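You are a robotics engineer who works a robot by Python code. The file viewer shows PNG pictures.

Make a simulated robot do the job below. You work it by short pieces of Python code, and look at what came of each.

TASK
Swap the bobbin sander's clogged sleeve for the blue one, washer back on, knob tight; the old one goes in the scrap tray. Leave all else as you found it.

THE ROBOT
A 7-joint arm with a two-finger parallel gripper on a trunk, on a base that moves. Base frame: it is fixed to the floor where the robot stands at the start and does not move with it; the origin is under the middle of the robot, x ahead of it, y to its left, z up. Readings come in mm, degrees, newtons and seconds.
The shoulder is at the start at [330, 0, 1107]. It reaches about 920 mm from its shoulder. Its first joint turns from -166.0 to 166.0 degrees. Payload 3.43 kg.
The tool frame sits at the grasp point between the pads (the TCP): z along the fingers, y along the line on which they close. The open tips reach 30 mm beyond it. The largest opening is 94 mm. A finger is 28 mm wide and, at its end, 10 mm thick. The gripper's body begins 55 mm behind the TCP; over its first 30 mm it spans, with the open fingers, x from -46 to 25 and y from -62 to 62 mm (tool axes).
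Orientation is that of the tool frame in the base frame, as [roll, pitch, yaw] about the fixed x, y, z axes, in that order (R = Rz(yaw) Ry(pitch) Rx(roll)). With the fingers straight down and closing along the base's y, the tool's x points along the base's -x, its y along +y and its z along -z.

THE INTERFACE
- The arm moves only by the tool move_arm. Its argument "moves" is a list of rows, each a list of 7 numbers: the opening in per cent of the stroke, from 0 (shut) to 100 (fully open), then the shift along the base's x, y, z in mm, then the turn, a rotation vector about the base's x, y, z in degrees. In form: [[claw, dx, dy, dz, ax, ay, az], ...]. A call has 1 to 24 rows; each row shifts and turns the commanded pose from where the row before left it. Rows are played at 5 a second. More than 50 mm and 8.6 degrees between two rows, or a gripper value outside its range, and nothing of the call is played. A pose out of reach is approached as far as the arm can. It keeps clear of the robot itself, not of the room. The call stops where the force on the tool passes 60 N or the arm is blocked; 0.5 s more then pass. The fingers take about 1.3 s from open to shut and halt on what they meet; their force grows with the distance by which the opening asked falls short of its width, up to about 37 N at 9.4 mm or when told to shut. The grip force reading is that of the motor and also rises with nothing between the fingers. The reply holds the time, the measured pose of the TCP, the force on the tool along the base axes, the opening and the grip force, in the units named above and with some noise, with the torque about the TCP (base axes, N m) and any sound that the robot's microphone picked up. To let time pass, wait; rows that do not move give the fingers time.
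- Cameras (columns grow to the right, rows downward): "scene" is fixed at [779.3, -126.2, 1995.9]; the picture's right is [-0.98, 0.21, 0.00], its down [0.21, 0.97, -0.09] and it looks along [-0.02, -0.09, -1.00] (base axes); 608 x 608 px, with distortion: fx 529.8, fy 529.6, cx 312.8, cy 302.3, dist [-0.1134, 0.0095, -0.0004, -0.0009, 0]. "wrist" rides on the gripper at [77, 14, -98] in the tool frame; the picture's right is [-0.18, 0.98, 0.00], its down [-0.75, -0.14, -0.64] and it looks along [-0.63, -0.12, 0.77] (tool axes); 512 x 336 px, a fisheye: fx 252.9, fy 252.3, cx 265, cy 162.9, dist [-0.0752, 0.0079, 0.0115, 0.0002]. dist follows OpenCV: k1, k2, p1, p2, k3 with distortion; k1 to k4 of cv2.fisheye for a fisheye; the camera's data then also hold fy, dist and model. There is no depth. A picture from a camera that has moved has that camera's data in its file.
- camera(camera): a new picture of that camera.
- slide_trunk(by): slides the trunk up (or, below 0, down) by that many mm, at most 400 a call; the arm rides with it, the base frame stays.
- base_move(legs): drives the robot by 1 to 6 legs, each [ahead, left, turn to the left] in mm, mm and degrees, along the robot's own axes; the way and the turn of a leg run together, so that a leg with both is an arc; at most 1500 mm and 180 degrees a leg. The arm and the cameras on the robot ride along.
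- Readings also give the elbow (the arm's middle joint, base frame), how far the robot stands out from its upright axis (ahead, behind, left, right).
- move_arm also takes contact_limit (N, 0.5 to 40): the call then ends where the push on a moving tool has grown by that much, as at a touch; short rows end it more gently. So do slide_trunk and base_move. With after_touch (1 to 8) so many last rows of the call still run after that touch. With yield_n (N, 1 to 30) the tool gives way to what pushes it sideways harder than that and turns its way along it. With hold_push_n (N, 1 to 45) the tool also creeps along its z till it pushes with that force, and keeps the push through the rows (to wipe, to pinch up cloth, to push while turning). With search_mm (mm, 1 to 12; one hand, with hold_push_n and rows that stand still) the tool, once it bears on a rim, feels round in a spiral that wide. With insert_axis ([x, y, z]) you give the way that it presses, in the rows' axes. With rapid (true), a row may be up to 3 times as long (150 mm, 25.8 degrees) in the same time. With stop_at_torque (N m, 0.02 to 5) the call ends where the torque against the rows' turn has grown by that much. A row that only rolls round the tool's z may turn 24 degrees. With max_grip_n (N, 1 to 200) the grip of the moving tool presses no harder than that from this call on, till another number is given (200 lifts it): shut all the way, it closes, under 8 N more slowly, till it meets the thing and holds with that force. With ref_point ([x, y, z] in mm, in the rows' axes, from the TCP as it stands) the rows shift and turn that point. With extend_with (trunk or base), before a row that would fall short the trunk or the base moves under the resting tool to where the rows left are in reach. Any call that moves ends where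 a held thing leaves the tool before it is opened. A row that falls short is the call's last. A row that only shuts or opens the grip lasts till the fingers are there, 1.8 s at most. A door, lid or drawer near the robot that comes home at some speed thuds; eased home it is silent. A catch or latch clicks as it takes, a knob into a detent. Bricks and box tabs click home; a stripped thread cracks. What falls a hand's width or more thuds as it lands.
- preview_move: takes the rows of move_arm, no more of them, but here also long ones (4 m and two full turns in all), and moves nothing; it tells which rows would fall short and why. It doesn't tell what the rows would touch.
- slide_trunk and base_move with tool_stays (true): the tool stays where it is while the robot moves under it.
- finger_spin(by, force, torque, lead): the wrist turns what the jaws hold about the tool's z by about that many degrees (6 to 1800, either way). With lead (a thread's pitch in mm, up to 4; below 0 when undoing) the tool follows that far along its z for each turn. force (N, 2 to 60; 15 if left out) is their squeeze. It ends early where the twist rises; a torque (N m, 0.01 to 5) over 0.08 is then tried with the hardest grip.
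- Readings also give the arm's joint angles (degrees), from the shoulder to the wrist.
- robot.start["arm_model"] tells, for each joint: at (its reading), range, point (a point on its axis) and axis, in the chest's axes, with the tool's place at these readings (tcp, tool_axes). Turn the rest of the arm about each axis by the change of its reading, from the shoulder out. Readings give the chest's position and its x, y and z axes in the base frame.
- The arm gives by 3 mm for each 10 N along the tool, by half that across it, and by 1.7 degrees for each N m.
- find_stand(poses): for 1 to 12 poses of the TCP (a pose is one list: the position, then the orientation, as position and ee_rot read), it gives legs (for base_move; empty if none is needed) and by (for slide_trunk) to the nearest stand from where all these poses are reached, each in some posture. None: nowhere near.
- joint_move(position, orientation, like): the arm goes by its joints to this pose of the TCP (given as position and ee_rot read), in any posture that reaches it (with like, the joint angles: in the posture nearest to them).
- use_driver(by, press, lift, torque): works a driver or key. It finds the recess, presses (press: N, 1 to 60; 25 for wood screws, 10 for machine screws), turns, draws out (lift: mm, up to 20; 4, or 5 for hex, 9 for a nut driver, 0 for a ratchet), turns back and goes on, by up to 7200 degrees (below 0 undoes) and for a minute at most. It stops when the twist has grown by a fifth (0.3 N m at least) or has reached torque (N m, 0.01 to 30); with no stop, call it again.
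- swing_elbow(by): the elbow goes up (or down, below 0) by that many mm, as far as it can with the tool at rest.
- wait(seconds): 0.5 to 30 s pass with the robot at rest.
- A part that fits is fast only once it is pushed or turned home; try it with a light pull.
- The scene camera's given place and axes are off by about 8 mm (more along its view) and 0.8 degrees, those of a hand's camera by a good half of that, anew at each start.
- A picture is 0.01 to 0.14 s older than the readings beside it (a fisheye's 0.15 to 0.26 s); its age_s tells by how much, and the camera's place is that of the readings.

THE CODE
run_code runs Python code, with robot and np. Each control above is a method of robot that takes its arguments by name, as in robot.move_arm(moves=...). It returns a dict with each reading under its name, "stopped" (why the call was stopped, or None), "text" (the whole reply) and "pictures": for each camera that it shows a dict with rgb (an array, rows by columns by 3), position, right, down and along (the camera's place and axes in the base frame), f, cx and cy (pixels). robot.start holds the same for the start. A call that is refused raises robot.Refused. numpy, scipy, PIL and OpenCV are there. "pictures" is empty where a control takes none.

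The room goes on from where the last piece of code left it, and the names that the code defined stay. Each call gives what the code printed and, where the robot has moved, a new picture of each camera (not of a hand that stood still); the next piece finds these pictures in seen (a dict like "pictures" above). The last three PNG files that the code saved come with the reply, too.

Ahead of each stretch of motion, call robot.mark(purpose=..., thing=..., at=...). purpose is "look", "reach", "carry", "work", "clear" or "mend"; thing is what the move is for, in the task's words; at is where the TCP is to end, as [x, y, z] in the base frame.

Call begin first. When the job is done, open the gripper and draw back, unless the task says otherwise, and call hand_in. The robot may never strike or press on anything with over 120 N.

Request:
begin()

```text
The code runs in /workdir/runs/start0.
t: 0.0
position: [335.4, -430.1, 1135.3]
ee_rot: [-180.0, 0.0, 180.0]
contact_force: [0.2, 0.4, 0.4]
torque: [-0.01, 0.01, -0.02]
width: 93.9
finger_force: 0.1
joint angles: [138.7, 98.9, -56.2, 116.1, 114.9, -115.2, -14.2]
elbow: [77.7, -262.7, 1187.3]
trunk travel left (down, up): [-302.0, 308.0]
robot x, y, heading: [4.2, 3.5, -0.2]
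stands out: [555.0, 450.0, 290.0, 492.0]
chest position: [330.5, 0.8, 1106.5]
chest axes: [[1.0, 0.0, 0.0], [0.0, 1.0, 0.0001], [0.0, -0.0001, 1.0]]
at 0 s; pictures: scene, wrist
```

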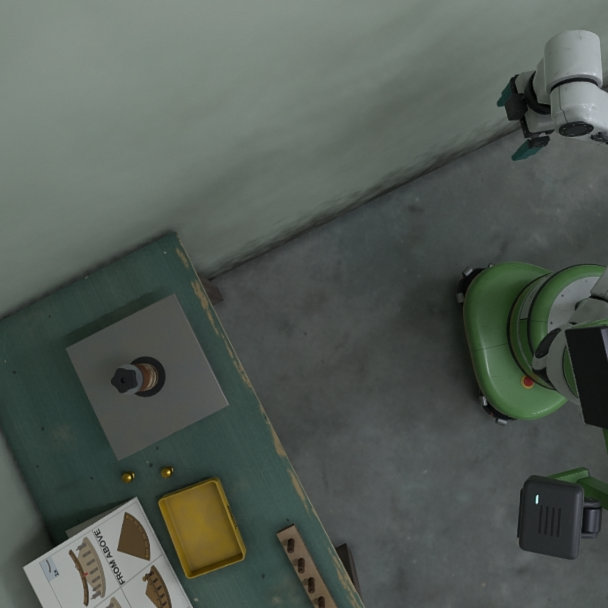

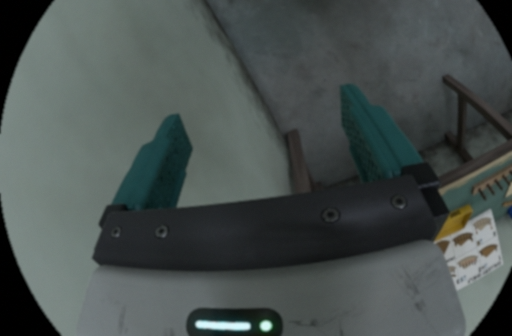

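```python
import cv2, json
from PIL import Image
s=robot.start
for k,v in s.items():
    if k not in('pictures',): print(k, v)
for c,p in s['pictures'].items():
    print(c,{k:v for k,v in p.items() if k!='rgb'})
def crop(p,box,scale,name):
    im=Image.fromarray(p['rgb'] if isinstance(p,dict) else p).crop(box)
    im=im.resize((int(im.width*scale),int(im.height*scale)),Image.BICUBIC); im.save(name)
sc=s['pictures']['scene']; wr=s['pictures']['wrist']
crop(sc,(0,220,388,608),3,'a.png')
crop(sc,(90,330,190,430),9,'b.png')
crop(wr,(392,136,512,316),6,'c.png')
```

```text
stopped None
text t: 0.0
position: [335.4, -430.1, 1135.3]
ee_rot: [-180.0, 0.0, 180.0]
contact_force: [0.2, 0.4, 0.4]
torque: [-0.01, 0.01, -0.02]
width: 93.9
finger_force: 0.1
joint angles: [138.7, 98.9, -56.2, 116.1, 114.9, -115.2, -14.2]
elbow: [77.7, -262.7, 1187.3]
trunk travel left (down, up): [-302.0, 308.0]
robot x, y, heading: [4.2, 3.5, -0.2]
stands out: [555.0, 450.0, 290.0, 492.0]
chest position: [330.5, 0.8, 1106.5]
chest axes: [[1.0, 0.0, 0.0], [0.0, 1.0, 0.0001], [0.0, -0.0001, 1.0]]
t 0.0
position [335.4, -430.1, 1135.3]
ee_rot [-180.0, 0.0, 180.0]
contact_force [0.2, 0.4, 0.4]
torque [-0.01, 0.01, -0.02]
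width 93.9
finger_force 0.1
joint angles [138.7, 98.9, -56.2, 116.1, 114.9, -115.2, -14.2]
elbow [77.7, -262.7, 1187.3]
trunk travel left (down, up) [-302.0, 308.0]
robot x, y, heading [4.2, 3.5, -0.2]
stands out [555.0, 450.0, 290.0, 492.0]
chest position [330.5, 0.8, 1106.5]
chest axes [[1.0, 0.0, 0.0], [0.0, 1.0, 0.0001], [0.0, -0.0001, 1.0]]
arm_model {'at': [138.68, 98.91, -56.19, 116.13, 114.88, -115.16, -14.17], 'range': [[-164.0, 164.0], [-66.0, 124.0], [-147.0, 147.0], [2.0, 147.0], [-164.0, 164.0], [-115.0, 115.0], [-172.0, 172.0]], 'point': [[-0.1, 0.1, 100.2], [0.0, 0.1, 0.2], [-82.6, -72.5, 17.5], [-252.3, -263.2, 78.4], [-174.8, -317.9, 137.4], [5.6, -430.1, 232.6], [5.6, -430.2, 162.6]], 'axis': [[0.0, -0.0001, -1.0], [-0.6602, 0.7511, -0.0001], [-0.742, -0.6523, 0.155], [-0.2707, 0.503, 0.8208], [0.8774, -0.2218, 0.4253], [-0.2454, -0.9694, 0.0005], [0.0, -0.0005, -1.0]], 'slides': [False, False, False, False, False, False, False], 'tcp': [5.6, -430.2, 27.6], 'tool_axes': [[-1.0, 0.0005, 0.0], [0.0005, 1.0, -0.0005], [0.0, -0.0005, -1.0]]}
scene {'position': array([ 779.3, -126.2, 1995.9]), 'right': array([-0.977 ,  0.2133,  0.    ]), 'down': array([ 0.2124,  0.9729, -0.0913]), 'along': array([-0.0195, -0.0892, -0.9958]), 'f': 529.8, 'cx': 312.8, 'cy': 302.3, 'fy': 529.6, 'dist': array([-0.1134,  0.0095, -0.0004, -0.0009,  0.    ]), 'model': 'radial', 'age_s': 0.027}
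wrist {'position': array([ 259. , -415.7, 1230.9]), 'right': array([ 1.847e-01,  9.828e-01, -6.000e-04]), 'down': array([ 0.7538, -0.1413,  0.6418]), 'along': array([ 0.6306, -0.119 , -0.7669]), 'f': 252.9, 'cx': 265.0, 'cy': 162.9, 'fy': 252.3, 'dist': array([-0.0752,  0.0079,  0.0115,  0.0002]), 'model': 'fisheye', 'age_s': 0.205}
at 0 s; pictures: a.png, b.png, c.png
```

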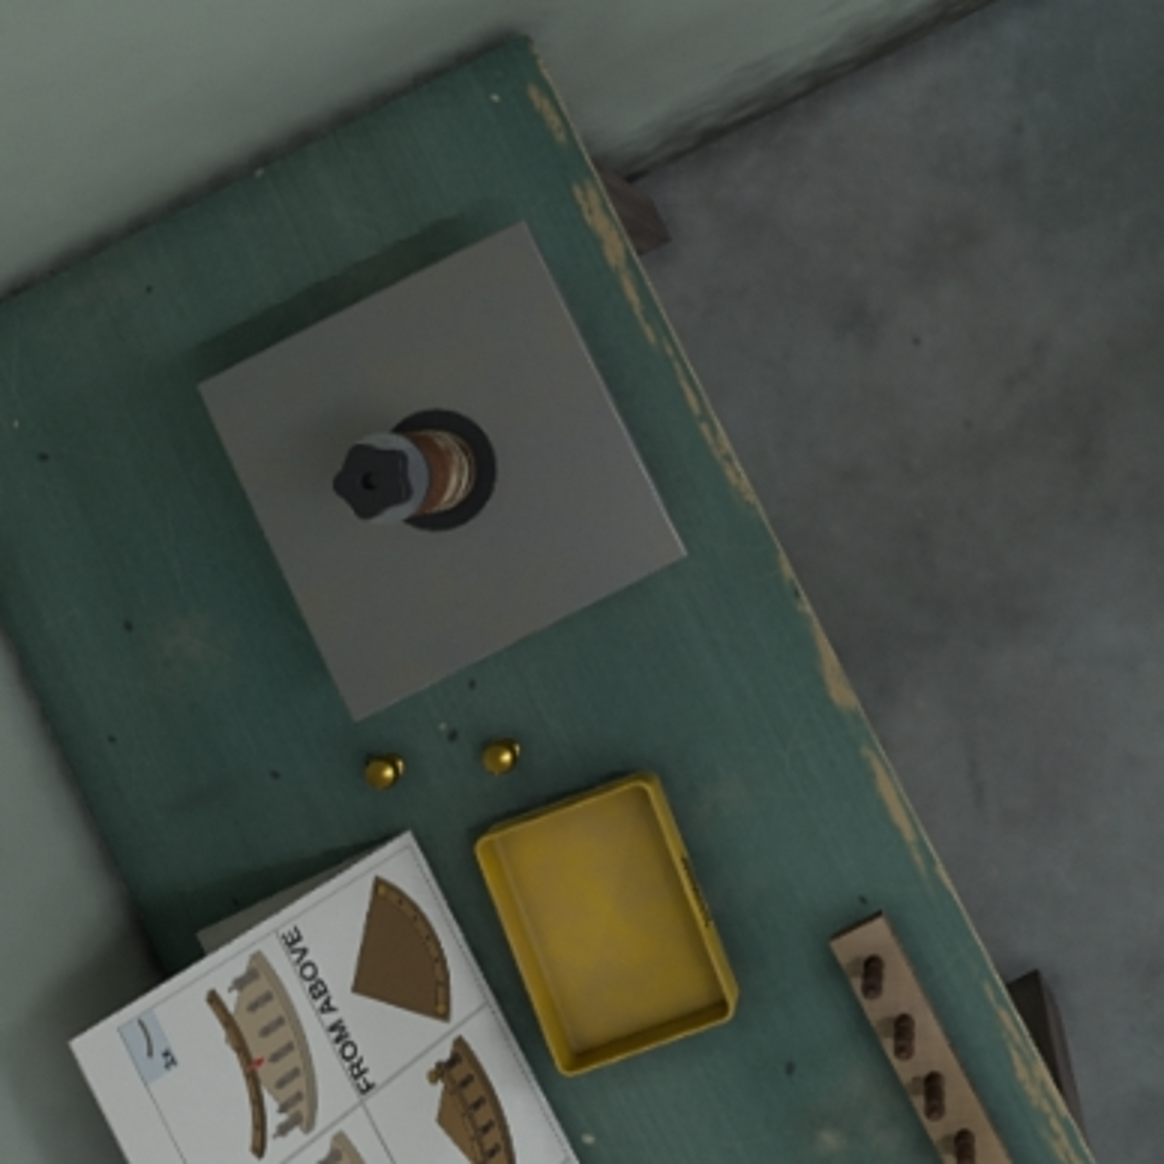

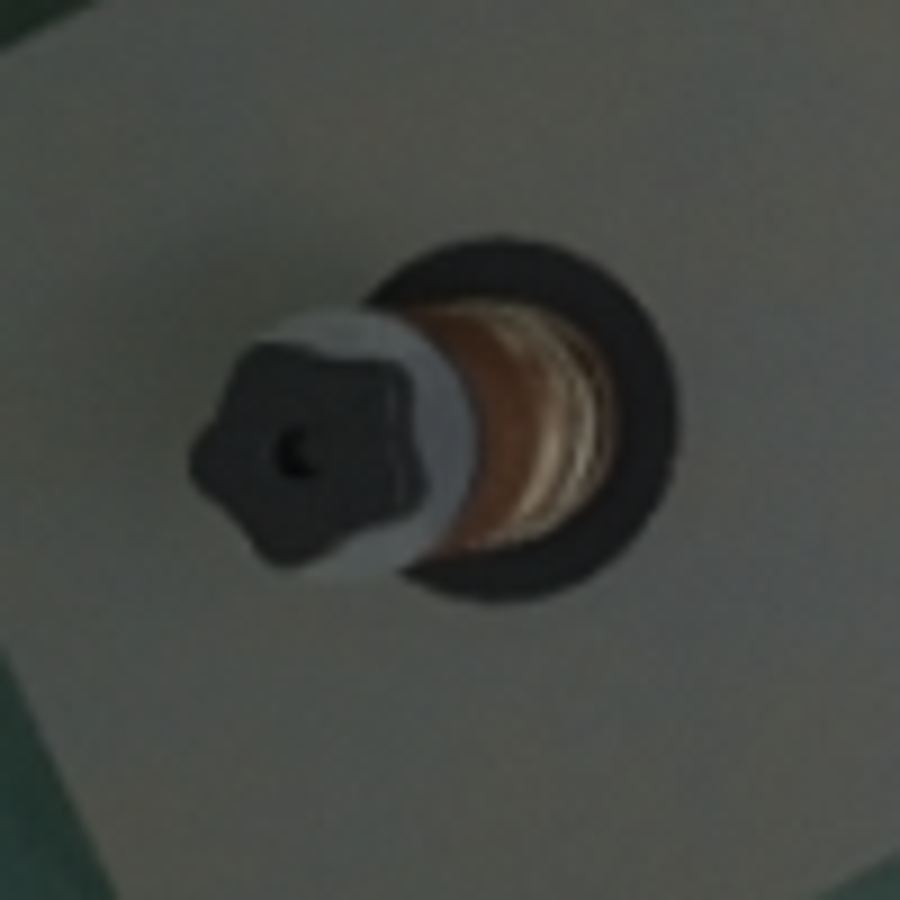

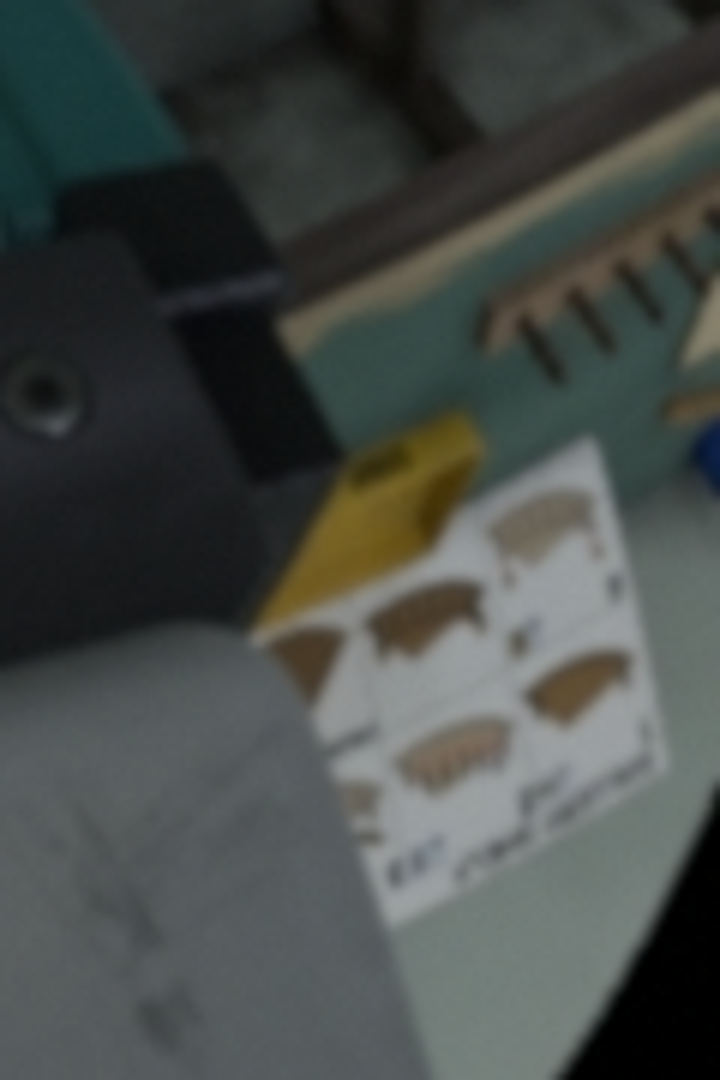

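```python
from scipy.spatial.transform import Rotation as Rot
np.set_printoptions(precision=2,suppress=True,linewidth=150)
def KD(p):
    return np.array([[p['f'],0,p['cx']],[0,p['fy'],p['cy']],[0,0,1.]]), np.array(p['dist'],float)
def Rc(p): return np.array([p['right'],p['down'],p['along']]).T
def ray(p,uv):
    K,D=KD(p); a=np.array(uv,float).reshape(-1,1,2)
    if p['model']=='fisheye': n=cv2.fisheye.undistortPoints(a,K,D)
    else: n=cv2.undistortPointsIter(a,K,D,None,None,(3,100,1e-9))
    n=n.reshape(-1,2); d=np.c_[n,np.ones(len(n))]@Rc(p).T
    d/=np.linalg.norm(d,axis=1)[:,None]
    return d[0] if np.ndim(uv)==1 else d
def onz(p,uv,z):
    d=ray(p,uv); o=np.array(p['position'])
    return o+d*((z-o[2])/d[...,2])[...,None] if d.ndim>1 else o+d*(z-o[2])/d[2]
def proj(p,X):
    K,D=KD(p); Y=(np.array(X,float).reshape(-1,3)-p['position'])@Rc(p)
    if p['model']=='fisheye':
        r=np.hypot(Y[:,0],Y[:,1]); th=np.arctan2(r,Y[:,2]); td=th*(1+D[0]*th**2+D[1]*th**4+D[2]*th**6+D[3]*th**8)
        u=np.c_[K[0,0]*td*Y[:,0]/np.maximum(r,1e-9)+K[0,2],K[1,1]*td*Y[:,1]/np.maximum(r,1e-9)+K[1,2]]
    else: u=cv2.projectPoints(Y.reshape(-1,1,3),np.zeros(3),np.zeros(3),K,D)[0].reshape(-1,2)
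    return u[0] if np.ndim(X)==1 else u
def tri(obs):
    A=np.zeros((3,3));b=np.zeros(3)
    for p,uv in obs:
        d=ray(p,uv);M=np.eye(3)-np.outer(d,d);A+=M;b+=M@np.array(p['position'])
    X=np.linalg.solve(A,b)
    return X,[np.round(proj(p,X)-uv,1) for p,uv in obs]
try: print(ray(sc,(100,100)))
except Exception as e:
    print(e)
    def ray(p,uv):
        K,D=KD(p); a=np.array(uv,float).reshape(-1,2)
        m=(a-K[:2,2])/[K[0,0],K[1,1]]
        if p['model']=='fisheye':
            td=np.hypot(*m.T); th=td.copy()
            for i in range(30):
                th-= (th*(1+D[0]*th**2+D[1]*th**4+D[2]*th**6+D[3]*th**8)-td)/(1+3*D[0]*th**2+5*D[1]*th**4+7*D[2]*th**6+9*D[3]*th**8)
            d=np.c_[m/np.maximum(td,1e-12)[:,None]*np.sin(th)[:,None],np.cos(th)]
        else:
            n=m.copy()
            for i in range(50):
                x,y=n.T;r2=x*x+y*y;k=1+D[0]*r2+D[1]*r2**2+D[4]*r2**3
                n=(m-np.c_[2*D[2]*x*y+D[3]*(r2+2*x*x),D[2]*(r2+2*y*y)+2*D[3]*x*y])/k[:,None]
            d=np.c_[n,np.ones(len(n))]
        d=d@Rc(p).T; d/=np.linalg.norm(d,axis=1)[:,None]
        return d[0] if np.ndim(uv)==1 else d
W=lambda x,y:(392+x/6-.5,136+y/6-.5)
S=lambda x,y:(x/3-.5,220+y/3-.5)
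print('rack corner',tri([(sc,S(882,915)),(wr,W(490,305))]))
print('peg top',tri([(sc,S(868,988)),(wr,W(560,378))]))
print('tray corner',tri([(sc,S(735,1015)),(wr,W(487,445))]))
print('leg foot',onz(sc,S(668,240),0),onz(wr,(292,131),0))
print('wall',onz(sc,(215,277),0),onz(sc,(515,130),0))
for z in (750,800,850,900):
    print(z,'bench',onz(sc,(176,231),z),onz(sc,(364,606),z),onz(sc,(0,320),z),onz(sc,(0,428),z),'blue',onz(wr,(510,213),z))
```

```text
[ 0.26 -0.49 -0.83]
rack corner (array([900.35, 259.46, 772.39]), [array([3.4, 2.6]), array([-1.9,  1.2])])
peg top (array([913.3 , 291.5 , 835.73]), [array([4.5, 3.3]), array([-2.3,  1.5])])
tray corner (array([1019.63,  301.72,  803.72]), [array([3.7, 3.1]), array([-1.9,  1.2])])
leg foot [1074.06 -388.78   -0.  ] [1062.39 -408.18    0.  ]
wall [1083.93 -479.22    0.  ] [-203.8  -811.61    0.  ]
750 bench [1040.5  -477.04  750.  ] [789.68 483.87 750.  ] [1513.65 -358.6   750.  ] [1560.73 -100.12  750.  ] blue [1328.54  917.83  750.  ]
800 bench [1030.02 -462.96  800.  ] [789.27 459.39 800.  ] [1484.18 -349.27  800.  ] [1529.37 -101.17  800.  ] blue [1217.33  779.18  800.  ]
850 bench [1019.54 -448.88  850.  ] [788.85 434.91 850.  ] [1454.71 -339.94  850.  ] [1498.01 -102.21  850.  ] blue [1106.13  640.53  850.  ]
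900 bench [1009.06 -434.8   900.  ] [788.43 410.42 900.  ] [1425.24 -330.62  900.  ] [1466.65 -103.26  900.  ] blue [994.93 501.88 900.  ]
at 0 s; pictures: none, as the robot has not moved
```

```python
def shot(cam,n=6):
    ps=[robot.camera(camera=cam)['pictures'][cam] for i in range(n)]
    p=dict(ps[-1]); p['rgb']=np.clip(np.mean([q['rgb'].astype(float) for q in ps],0)+.5,0,255).astype(np.uint8)
    for k in ('position','right','down','along'): p[k]=np.mean([q[k] for q in ps],0)
    return p
def gam(a,g=0.6): return (255*(a/255.)**g).astype(np.uint8)
sc0=shot('scene');wr0=shot('wrist')
crop(gam(sc0['rgb']),(0,0,608,608),2,'a.png')
crop(gam(wr0['rgb']),(0,0,512,336),2.5,'b.png')
crop(gam(wr0['rgb']),(432,140,512,260),9,'c.png')
print(robot.camera(camera='scene')['text'])
```

```text
taken
at 0 s; pictures: a.png, b.png, c.png
```

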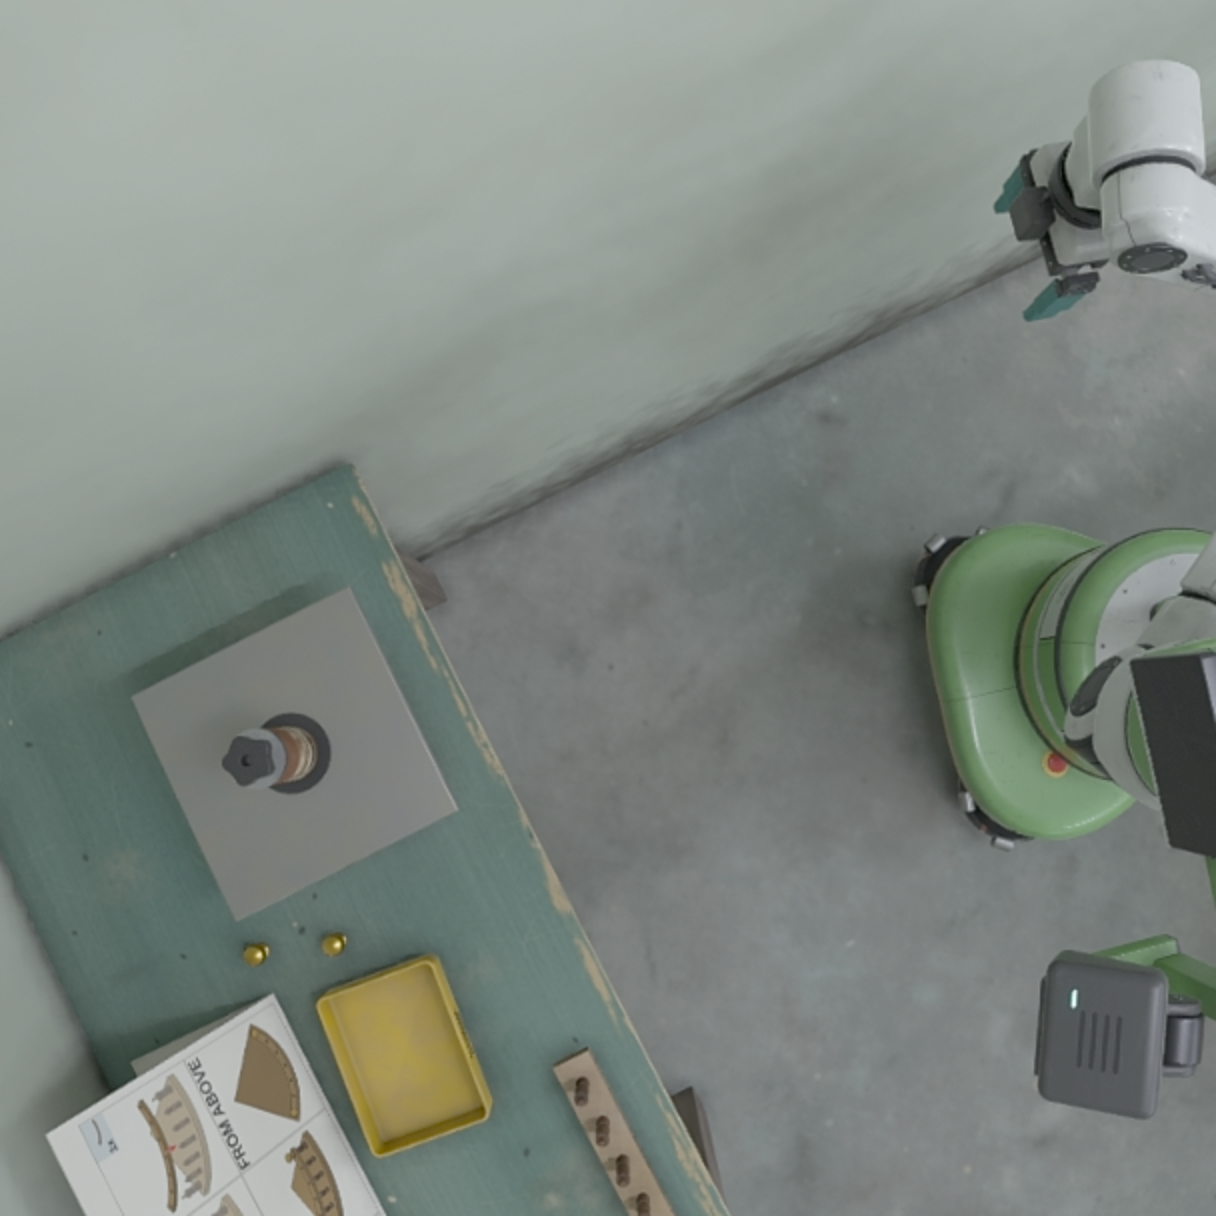

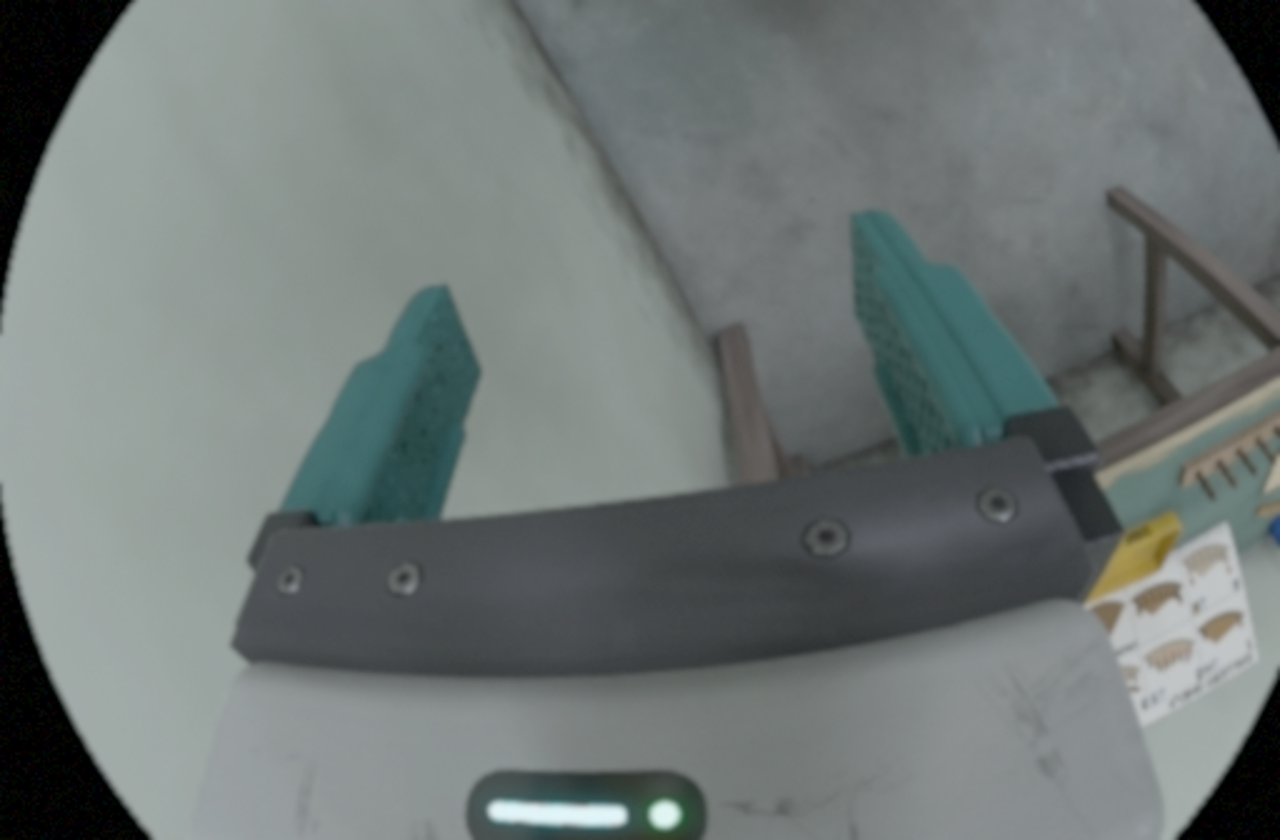

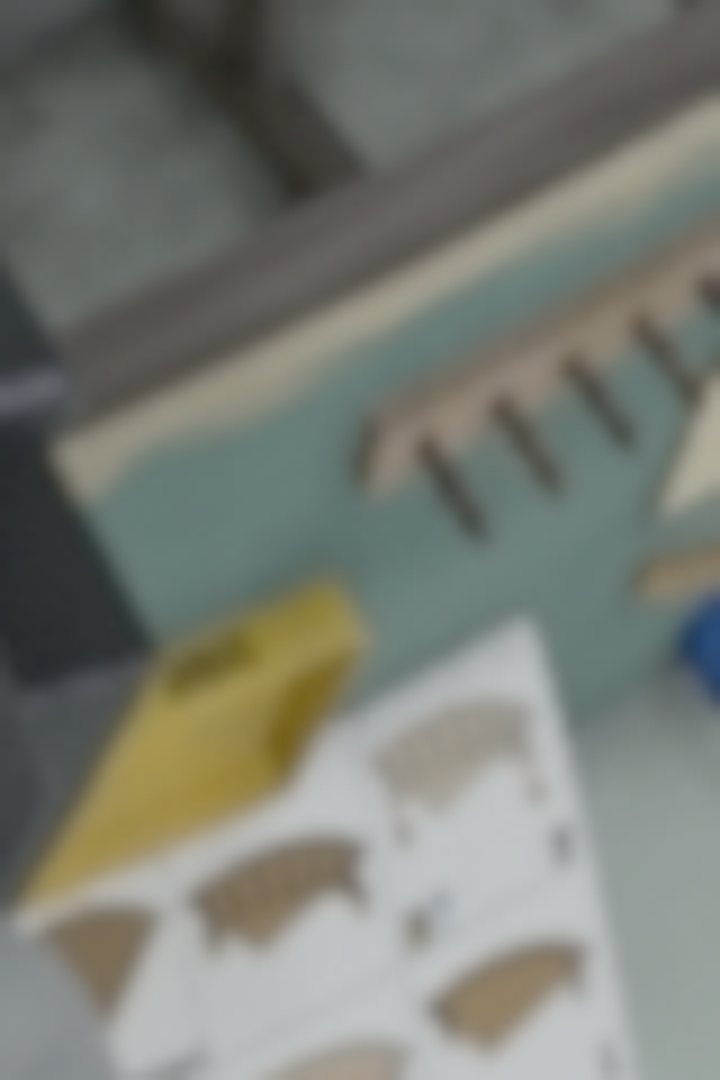

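```python
TH=np.radians(14.5); U=np.array([np.cos(TH),np.sin(TH),0]); V=np.array([-np.sin(TH),np.cos(TH),0]); Z=np.array([0,0,1.])
def uvz(X): X=np.array(X,float); return np.stack([X@U,X@V,X@Z],-1)
def xyz(u,v,z): return u*U+v*V+z*Z
def leg_to(cur,x,y,h):
    dth=np.radians(h-cur[2]); a=np.radians(cur[2])+dth/2
    d=np.array([x-cur[0],y-cur[1]]); k=1/np.sinc(dth/2/np.pi)
    return [float(k*(d[0]*np.cos(a)+d[1]*np.sin(a))),float(k*(-d[0]*np.sin(a)+d[1]*np.cos(a))),float(h-cur[2])]
B=xyz(280,-140,0)
lg=leg_to([0,0,0],B[0],B[1],14.5); print(lg)
robot.mark(purpose='reach',thing="bobbin sander's knob",at=xyz(615,-570,1135).round().tolist())
r=robot.base_move(legs=[lg]); print(r['text'])
```

```text
[296.2190920093123, -103.82181623530005, 14.5]
t: 2.6
position: [728.1, -403.4, 1133.7]
ee_rot: [180.0, 0.1, -166.1]
contact_force: [0.8, 0.5, -0.5]
torque: [0.01, -0.02, 0.02]
width: 93.9
finger_force: 0.1
joint angles: [138.7, 98.9, -56.2, 116.1, 114.9, -115.2, -14.2]
elbow: [437.7, -302.2, 1183.8]
trunk travel left (down, up): [-302.0, 308.0]
robot x, y, heading: [300.7, -69.0, 14.0]
stands out: [555.0, 450.0, 335.0, 493.0]
chest position: [618.1, 11.4, 1107.0]
chest axes: [[0.9699, 0.2433, -0.0001], [-0.2433, 0.9699, 0.0001], [0.0002, -0.0001, 1.0]]
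at 3 s; pictures: scene, wrist
```

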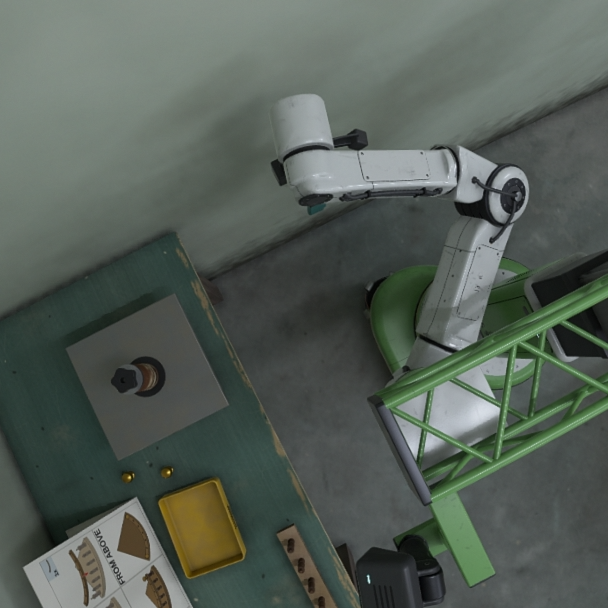

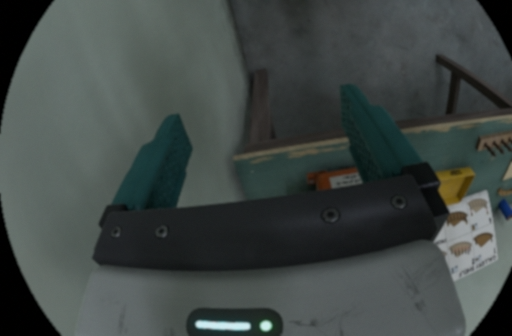

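```python
wr1=shot('wrist')
crop(gam(wr1['rgb']),(0,0,512,336),2.5,'a.png')
crop(gam(wr1['rgb']),(422,120,512,260),8,'b.png')
crop(gam(wr1['rgb'])[::-1,::-1],(512-380,336-210,512-290,336-150),10,'c.png')
print(tri([(wr0,(509,209)),(wr1,(501,204))]))
print(uvz(onz(wr1,(502,203),770)))
```

```text
(array([1225.91,  803.69,  773.43]), [array([0.5, 0.5]), array([-0.5, -0.6])])
[1396.55  494.41  770.  ]
at 3 s; pictures: a.png, b.png, c.png
```

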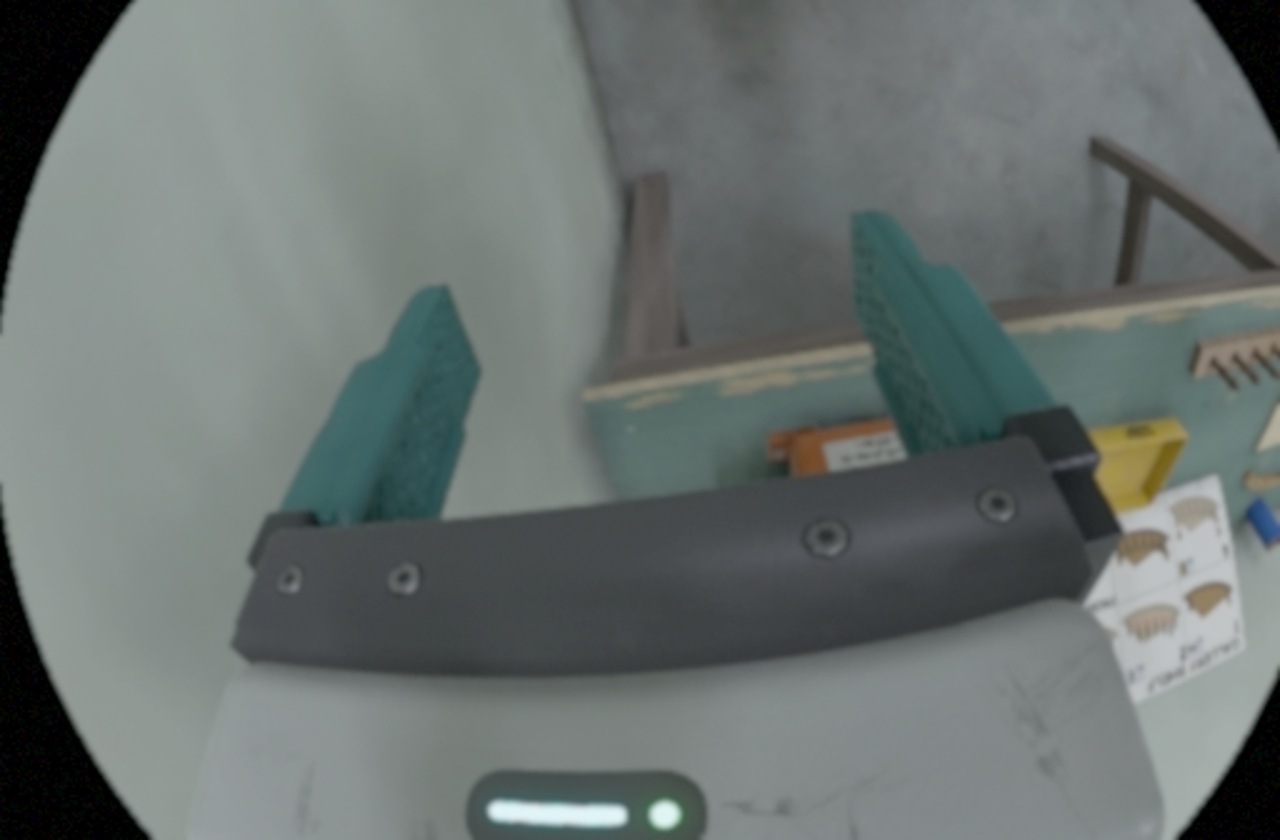

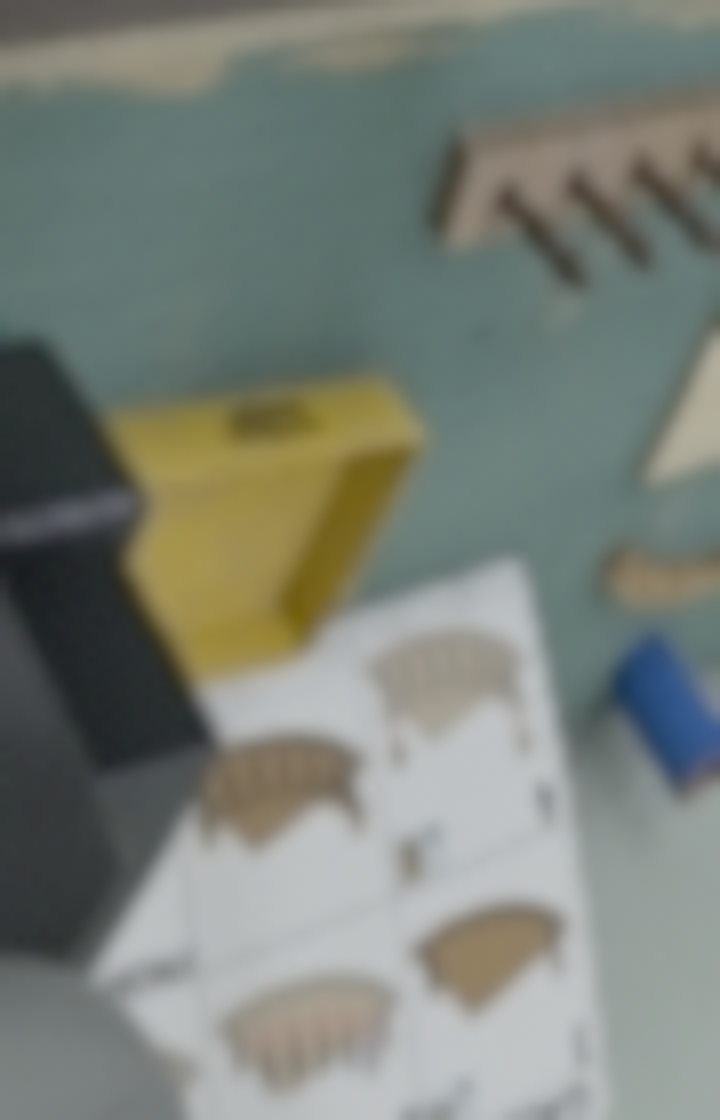

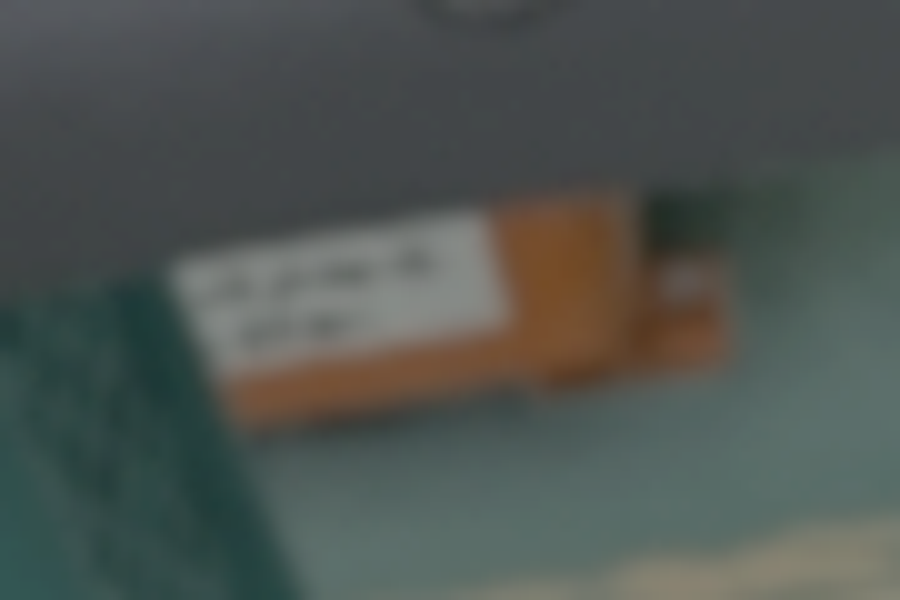

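```python
print('bench corner',tri([(sc0,(176,231)),(wr1,(233.5,159.5))]))
print('rack',tri([(sc0,S(882,915)),(wr1,(422+470/8-.5,120+150/8-.5))]))
print('tray',tri([(sc0,S(735,1015)),(wr1,(422+425/8-.5,120+435/8-.5))]))
print('speck',tri([(sc0,S(495,97)),(wr1,(630/2.5-.5,429/2.5-.5))]))
print(uvz(onz(wr1,(306,173),765)),uvz(onz(wr1,(354,167),775)))
for z in (860,880,900,920):
    print(z,uvz(onz(sc0,[(175,294),(228,404),(118.5,459.5),(66,348),(145,376)],z))[:,:2].round().tolist())
for z in (980,1000,1020,1040,1060): print(z,uvz(onz(sc0,(122.5,380),z)))
def Rtool(yaw,tilt=0):
    # yaw: heading of the hand (deg, base), tilt: fingers lean forward
    return Rot.from_euler('z',yaw,degrees=True)*Rot.from_euler('y',-tilt,degrees=True)*Rot.from_matrix(np.diag([-1.,1,-1]))
def Rof(r): return Rot.from_euler('xyz',r['ee_rot'],degrees=True)
def path(p0,R0,way,g0,step=40,astep=7.5):
    # way: list of (pos,Rot,grip); smooth rows through them
    rows=[];p=np.array(p0,float);R=R0;g=g0
    for q,Rq,gq in way:
        q=np.array(q,float);d=q-p;w=np.degrees((Rq*R.inv()).as_rotvec())
        n=int(max(1,np.ceil(np.linalg.norm(d)/step),np.ceil(np.linalg.norm(w)/astep)))
        for i in range(n): rows.append([float(gq)]+(d/n).tolist()+(w/n).tolist())
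        p,R,g=q,Rq,gq
    return rows
rows=path(r['position'],Rof(r),[(xyz(865,-445,975),Rtool(14.5,30),100)],100)
print(len(rows),robot.preview_move(moves=rows)['text'])
```

```text
bench corner (array([1035.02, -466.4 ,  767.66]), [array([1.2, 2.1]), array([-2.2,  0.8])])
rack (array([895.34, 250.83, 787.48]), [array([4.6, 0.6]), array([-1.8,  2.5])])
tray (array([1015.77,  294.56,  811.64]), [array([4.3, 1. ]), array([-1.8,  2. ])])
speck (array([1070.93, -422.8 ,  766.73]), [array([1.4, 2.2]), array([-2.3,  1. ])])
[ 963.09 -538.67  765.  ] [ 958.61 -414.76  775.  ]
860 [[935.0, -561.0], [935.0, -297.0], [1202.0, -296.0], [1204.0, -564.0], [1070.0, -431.0]]
880 [[931.0, -557.0], [932.0, -298.0], [1193.0, -296.0], [1195.0, -560.0], [1064.0, -429.0]]
900 [[927.0, -553.0], [928.0, -298.0], [1185.0, -296.0], [1187.0, -556.0], [1058.0, -427.0]]
920 [[924.0, -548.0], [924.0, -298.0], [1176.0, -297.0], [1178.0, -551.0], [1052.0, -425.0]]
980 [1076.94 -431.58  980.  ]
1000 [1069.97 -429.33 1000.  ]
1020 [1063.   -427.08 1020.  ]
1040 [1056.03 -424.83 1040.  ]
1060 [1049.06 -422.58 1060.  ]
9 every row is in reach
at 3 s; pictures: scene, wrist
```

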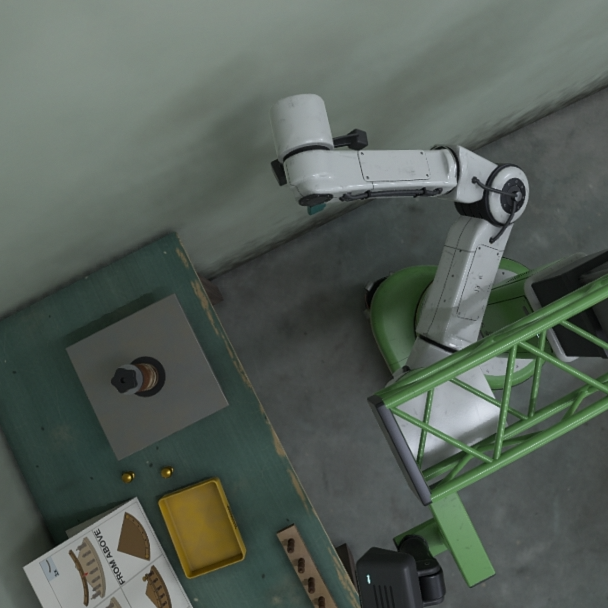

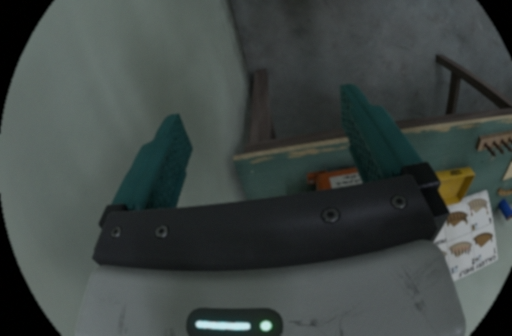

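```python
cmdP=np.array(r['position'],float);cmdR=Rof(r);cmdG=100
def go(way,step=40,astep=7.5,show=True,**kw):
    global cmdP,cmdR,cmdG,r
    rows=path(cmdP,cmdR,way,cmdG,step,astep)
    for i in range(0,len(rows),24):
        r=robot.move_arm(moves=rows[i:i+24],**kw)
        if r['stopped']: break
    if r['stopped']: cmdP=np.array(r['position'],float);cmdR=Rof(r);cmdG=way[-1][2]
    else: cmdP=np.array(way[-1][0],float);cmdR=way[-1][1];cmdG=way[-1][2]
    if show: print(r['text']); print('uvz',uvz(r['position']),'cmd',uvz(cmdP))
    return r
P=xyz(860,-440,965)
robot.mark(purpose='look',thing="bobbin sander's label",at=P.round().tolist())
go([(P,Rtool(14.5,33),100)])
wr2=shot('wrist')
crop(gam(wr2['rgb'])[::-1,::-1],(0,0,512,336),2.5,'a.png')
```

```text
t: 6.9
position: [944.8, -214.0, 965.8]
ee_rot: [179.7, 32.8, -165.5]
contact_force: [0.1, 0.2, -0.2]
torque: [-0.02, 0.07, 0.0]
width: 93.9
finger_force: 0.2
joint angles: [106.0, 44.0, -52.2, 146.7, 73.4, -115.1, 12.9]
elbow: [638.7, -261.6, 855.9]
joints allow a turn about the tool's z of: [0.0, 0.0]
trunk travel left (down, up): [-302.0, 308.0]
robot x, y, heading: [294.6, -69.8, 13.6]
stands out: [620.0, 450.0, 335.0, 362.0]
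chest position: [618.2, 11.1, 1108.4]
chest axes: [[0.9701, 0.2429, -0.0001], [-0.2429, 0.9701, 0.0001], [0.0001, 0.0, 1.0]]
uvz [ 861.12 -443.74  965.8 ] cmd [ 860. -440.  965.]
at 7 s; pictures: scene, wrist, a.png
```

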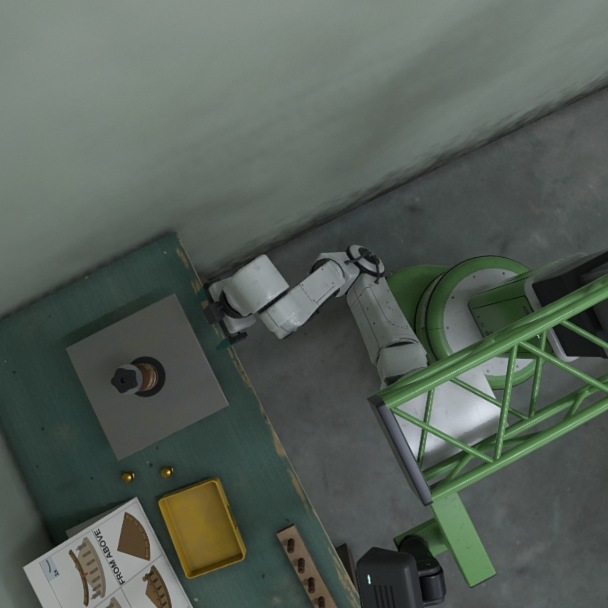

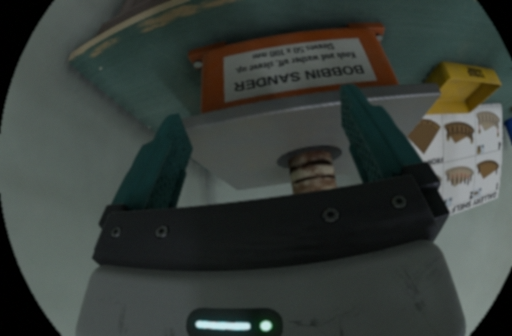

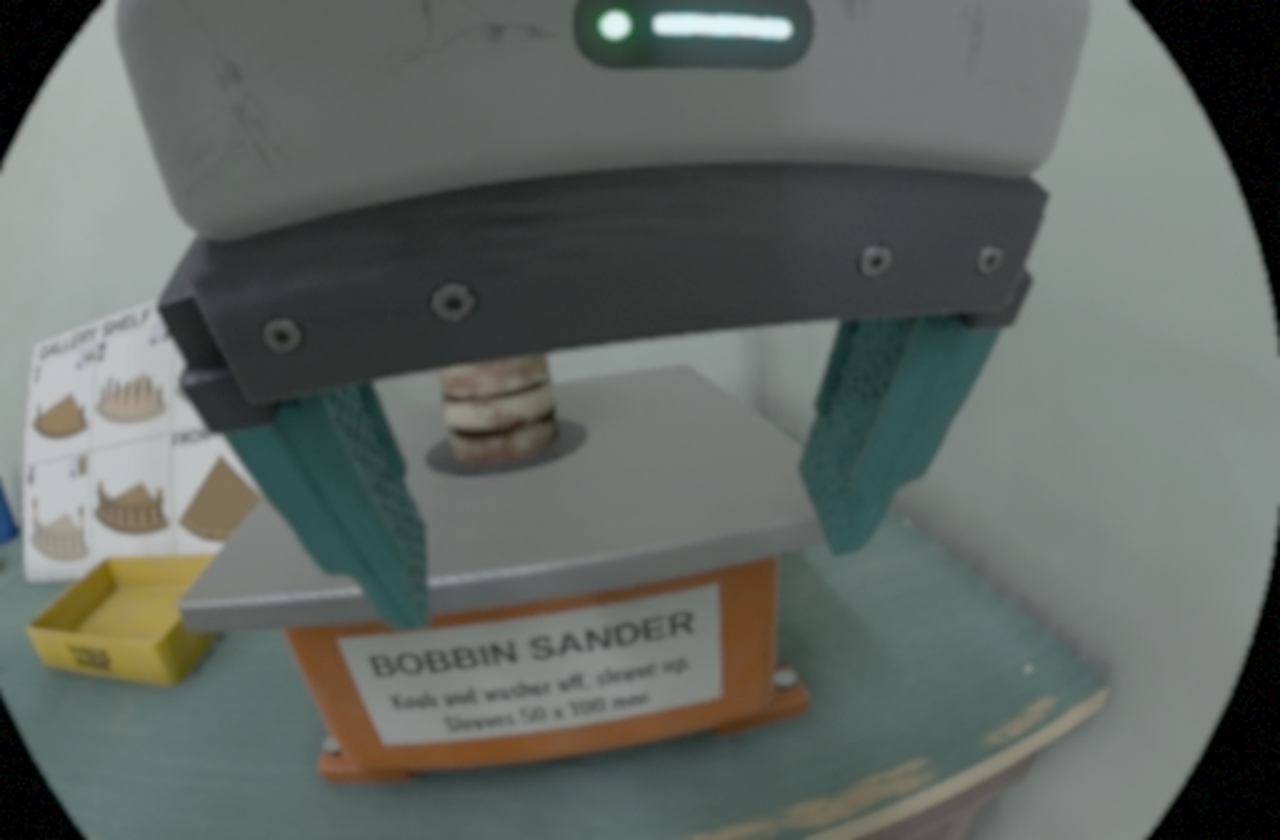

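```python
F=lambda x,y,s=2.5:(511-(x/s-.5),335-(y/s-.5))
for n,a,b in [('front left',(228,404),F(181,605)),('back right',(66,348),F(686,367)),('bench corner',(176,231),F(1106,688)),('speck',S(495,97),F(1028,668)),('ring',(145.2,376.2),F(506,447)),('tray',S(735,1015),F(29,628))]:
    X,e=tri([(sc0,a),(wr2,b)]); print(n,uvz(X),e)
def view(p,X,size,name=None,px=900,g=0.6,up=Z):
    # virtual pinhole view toward X, 'size' mm wide at X
    o=np.array(p['position']);a=np.array(X)-o;D=np.linalg.norm(a);a/=D
    rt=np.cross(a,up);rt/=np.linalg.norm(rt);dn=np.cross(a,rt)
    f=px*D/size;c=(px-1)/2
    j,i=np.meshgrid(np.arange(px),np.arange(px))
    Pw=o+100*(a+((j-c)/f)[...,None]*rt+((i-c)/f)[...,None]*dn)
    m=proj(p,Pw.reshape(-1,3)).reshape(px,px,2).astype(np.float32)
    im=cv2.remap(p['rgb'],m[...,0],m[...,1],cv2.INTER_CUBIC)
    q=dict(rgb=gam(im,g),position=o,right=rt,down=dn,along=a,f=f,fy=f,cx=c,cy=c,dist=np.zeros(5),model='radial')
    if name: Image.fromarray(q['rgb']).save(name)
    return q
view(wr2,xyz(1030,-70,790),220,'a.png');
view(sc0,xyz(1060,-427,1010),110,'b.png',up=U);
```

```text
front left [ 919.34 -291.39  909.61] [array([4.4, 1.6]), array([-7.6,  4.7])]
back right [1185.78 -547.02  905.41] [array([0.9, 3.4]), array([-3.9,  0.8])]
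bench corner [ 887.59 -719.61  757.37] [array([-0.2,  0.2]), array([-0.4, -0.1])]
speck [ 934.13 -685.9   757.64] [array([-0.2,  0.4]), array([-0.6, -0.1])]
ring [1054.65 -417.03  906.58] [array([2.3, 3.5]), array([-6.3,  2. ])]
tray [1057.77   28.72  811.52] [array([3.6, 0.2]), array([-2.5,  1.9])]
at 7 s; pictures: a.png, b.png
```

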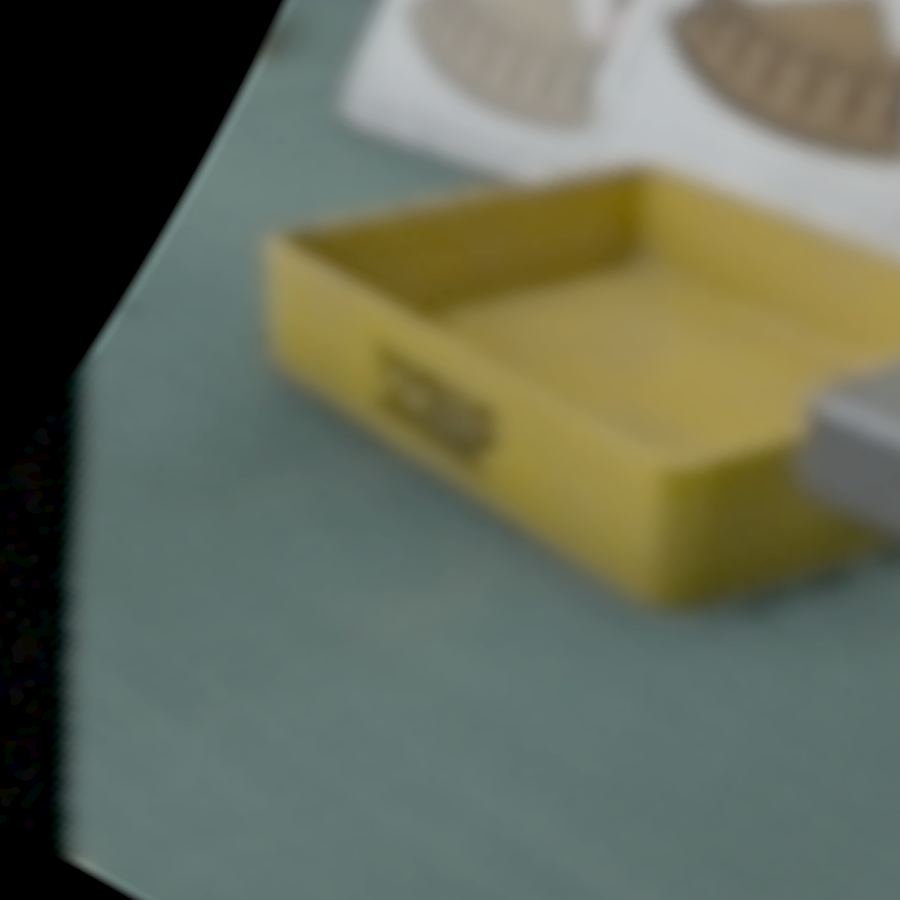

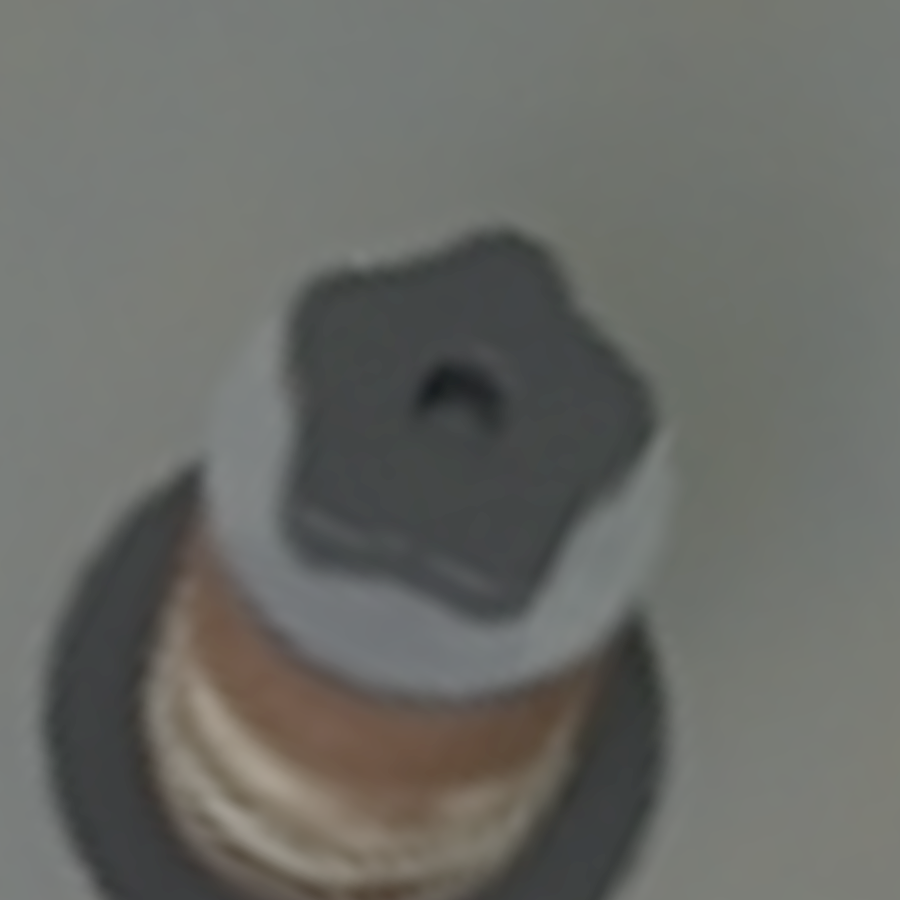

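```python
robot.mark(purpose='reach',thing='knob',at=xyz(1045,-420,1095).round().tolist())
r=robot.slide_trunk(by=145); print(r['text'])
cmdP=np.array(r['position'],float)
wr3=shot('wrist')
crop(gam(wr3['rgb'])[::-1,::-1],(0,0,512,336),2.5,'a.png')
view(wr3,xyz(1055,-420,990),200,'b.png');
print(np.std([robot.camera(camera='wrist')['pictures']['wrist']['position'] for i in range(6)],0))
```

```text
t: 9.2
position: [944.1, -215.6, 1109.4]
ee_rot: [179.7, 32.7, -165.4]
contact_force: [-0.5, -0.6, 0.1]
torque: [-0.04, 0.0, 0.05]
width: 93.9
finger_force: 0.0
joint angles: [105.9, 43.9, -52.2, 146.7, 73.3, -115.2, 12.9]
elbow: [637.0, -260.5, 1001.5]
trunk travel left (down, up): [-447.0, 163.0]
robot x, y, heading: [294.6, -69.8, 13.6]
stands out: [620.0, 450.0, 335.0, 362.0]
chest position: [618.2, 10.8, 1252.4]
chest axes: [[0.9701, 0.2429, -0.0001], [-0.2429, 0.9701, 0.0001], [0.0001, 0.0, 1.0]]
[0. 0. 0.]
at 9 s; pictures: scene, wrist, a.png, b.png
```

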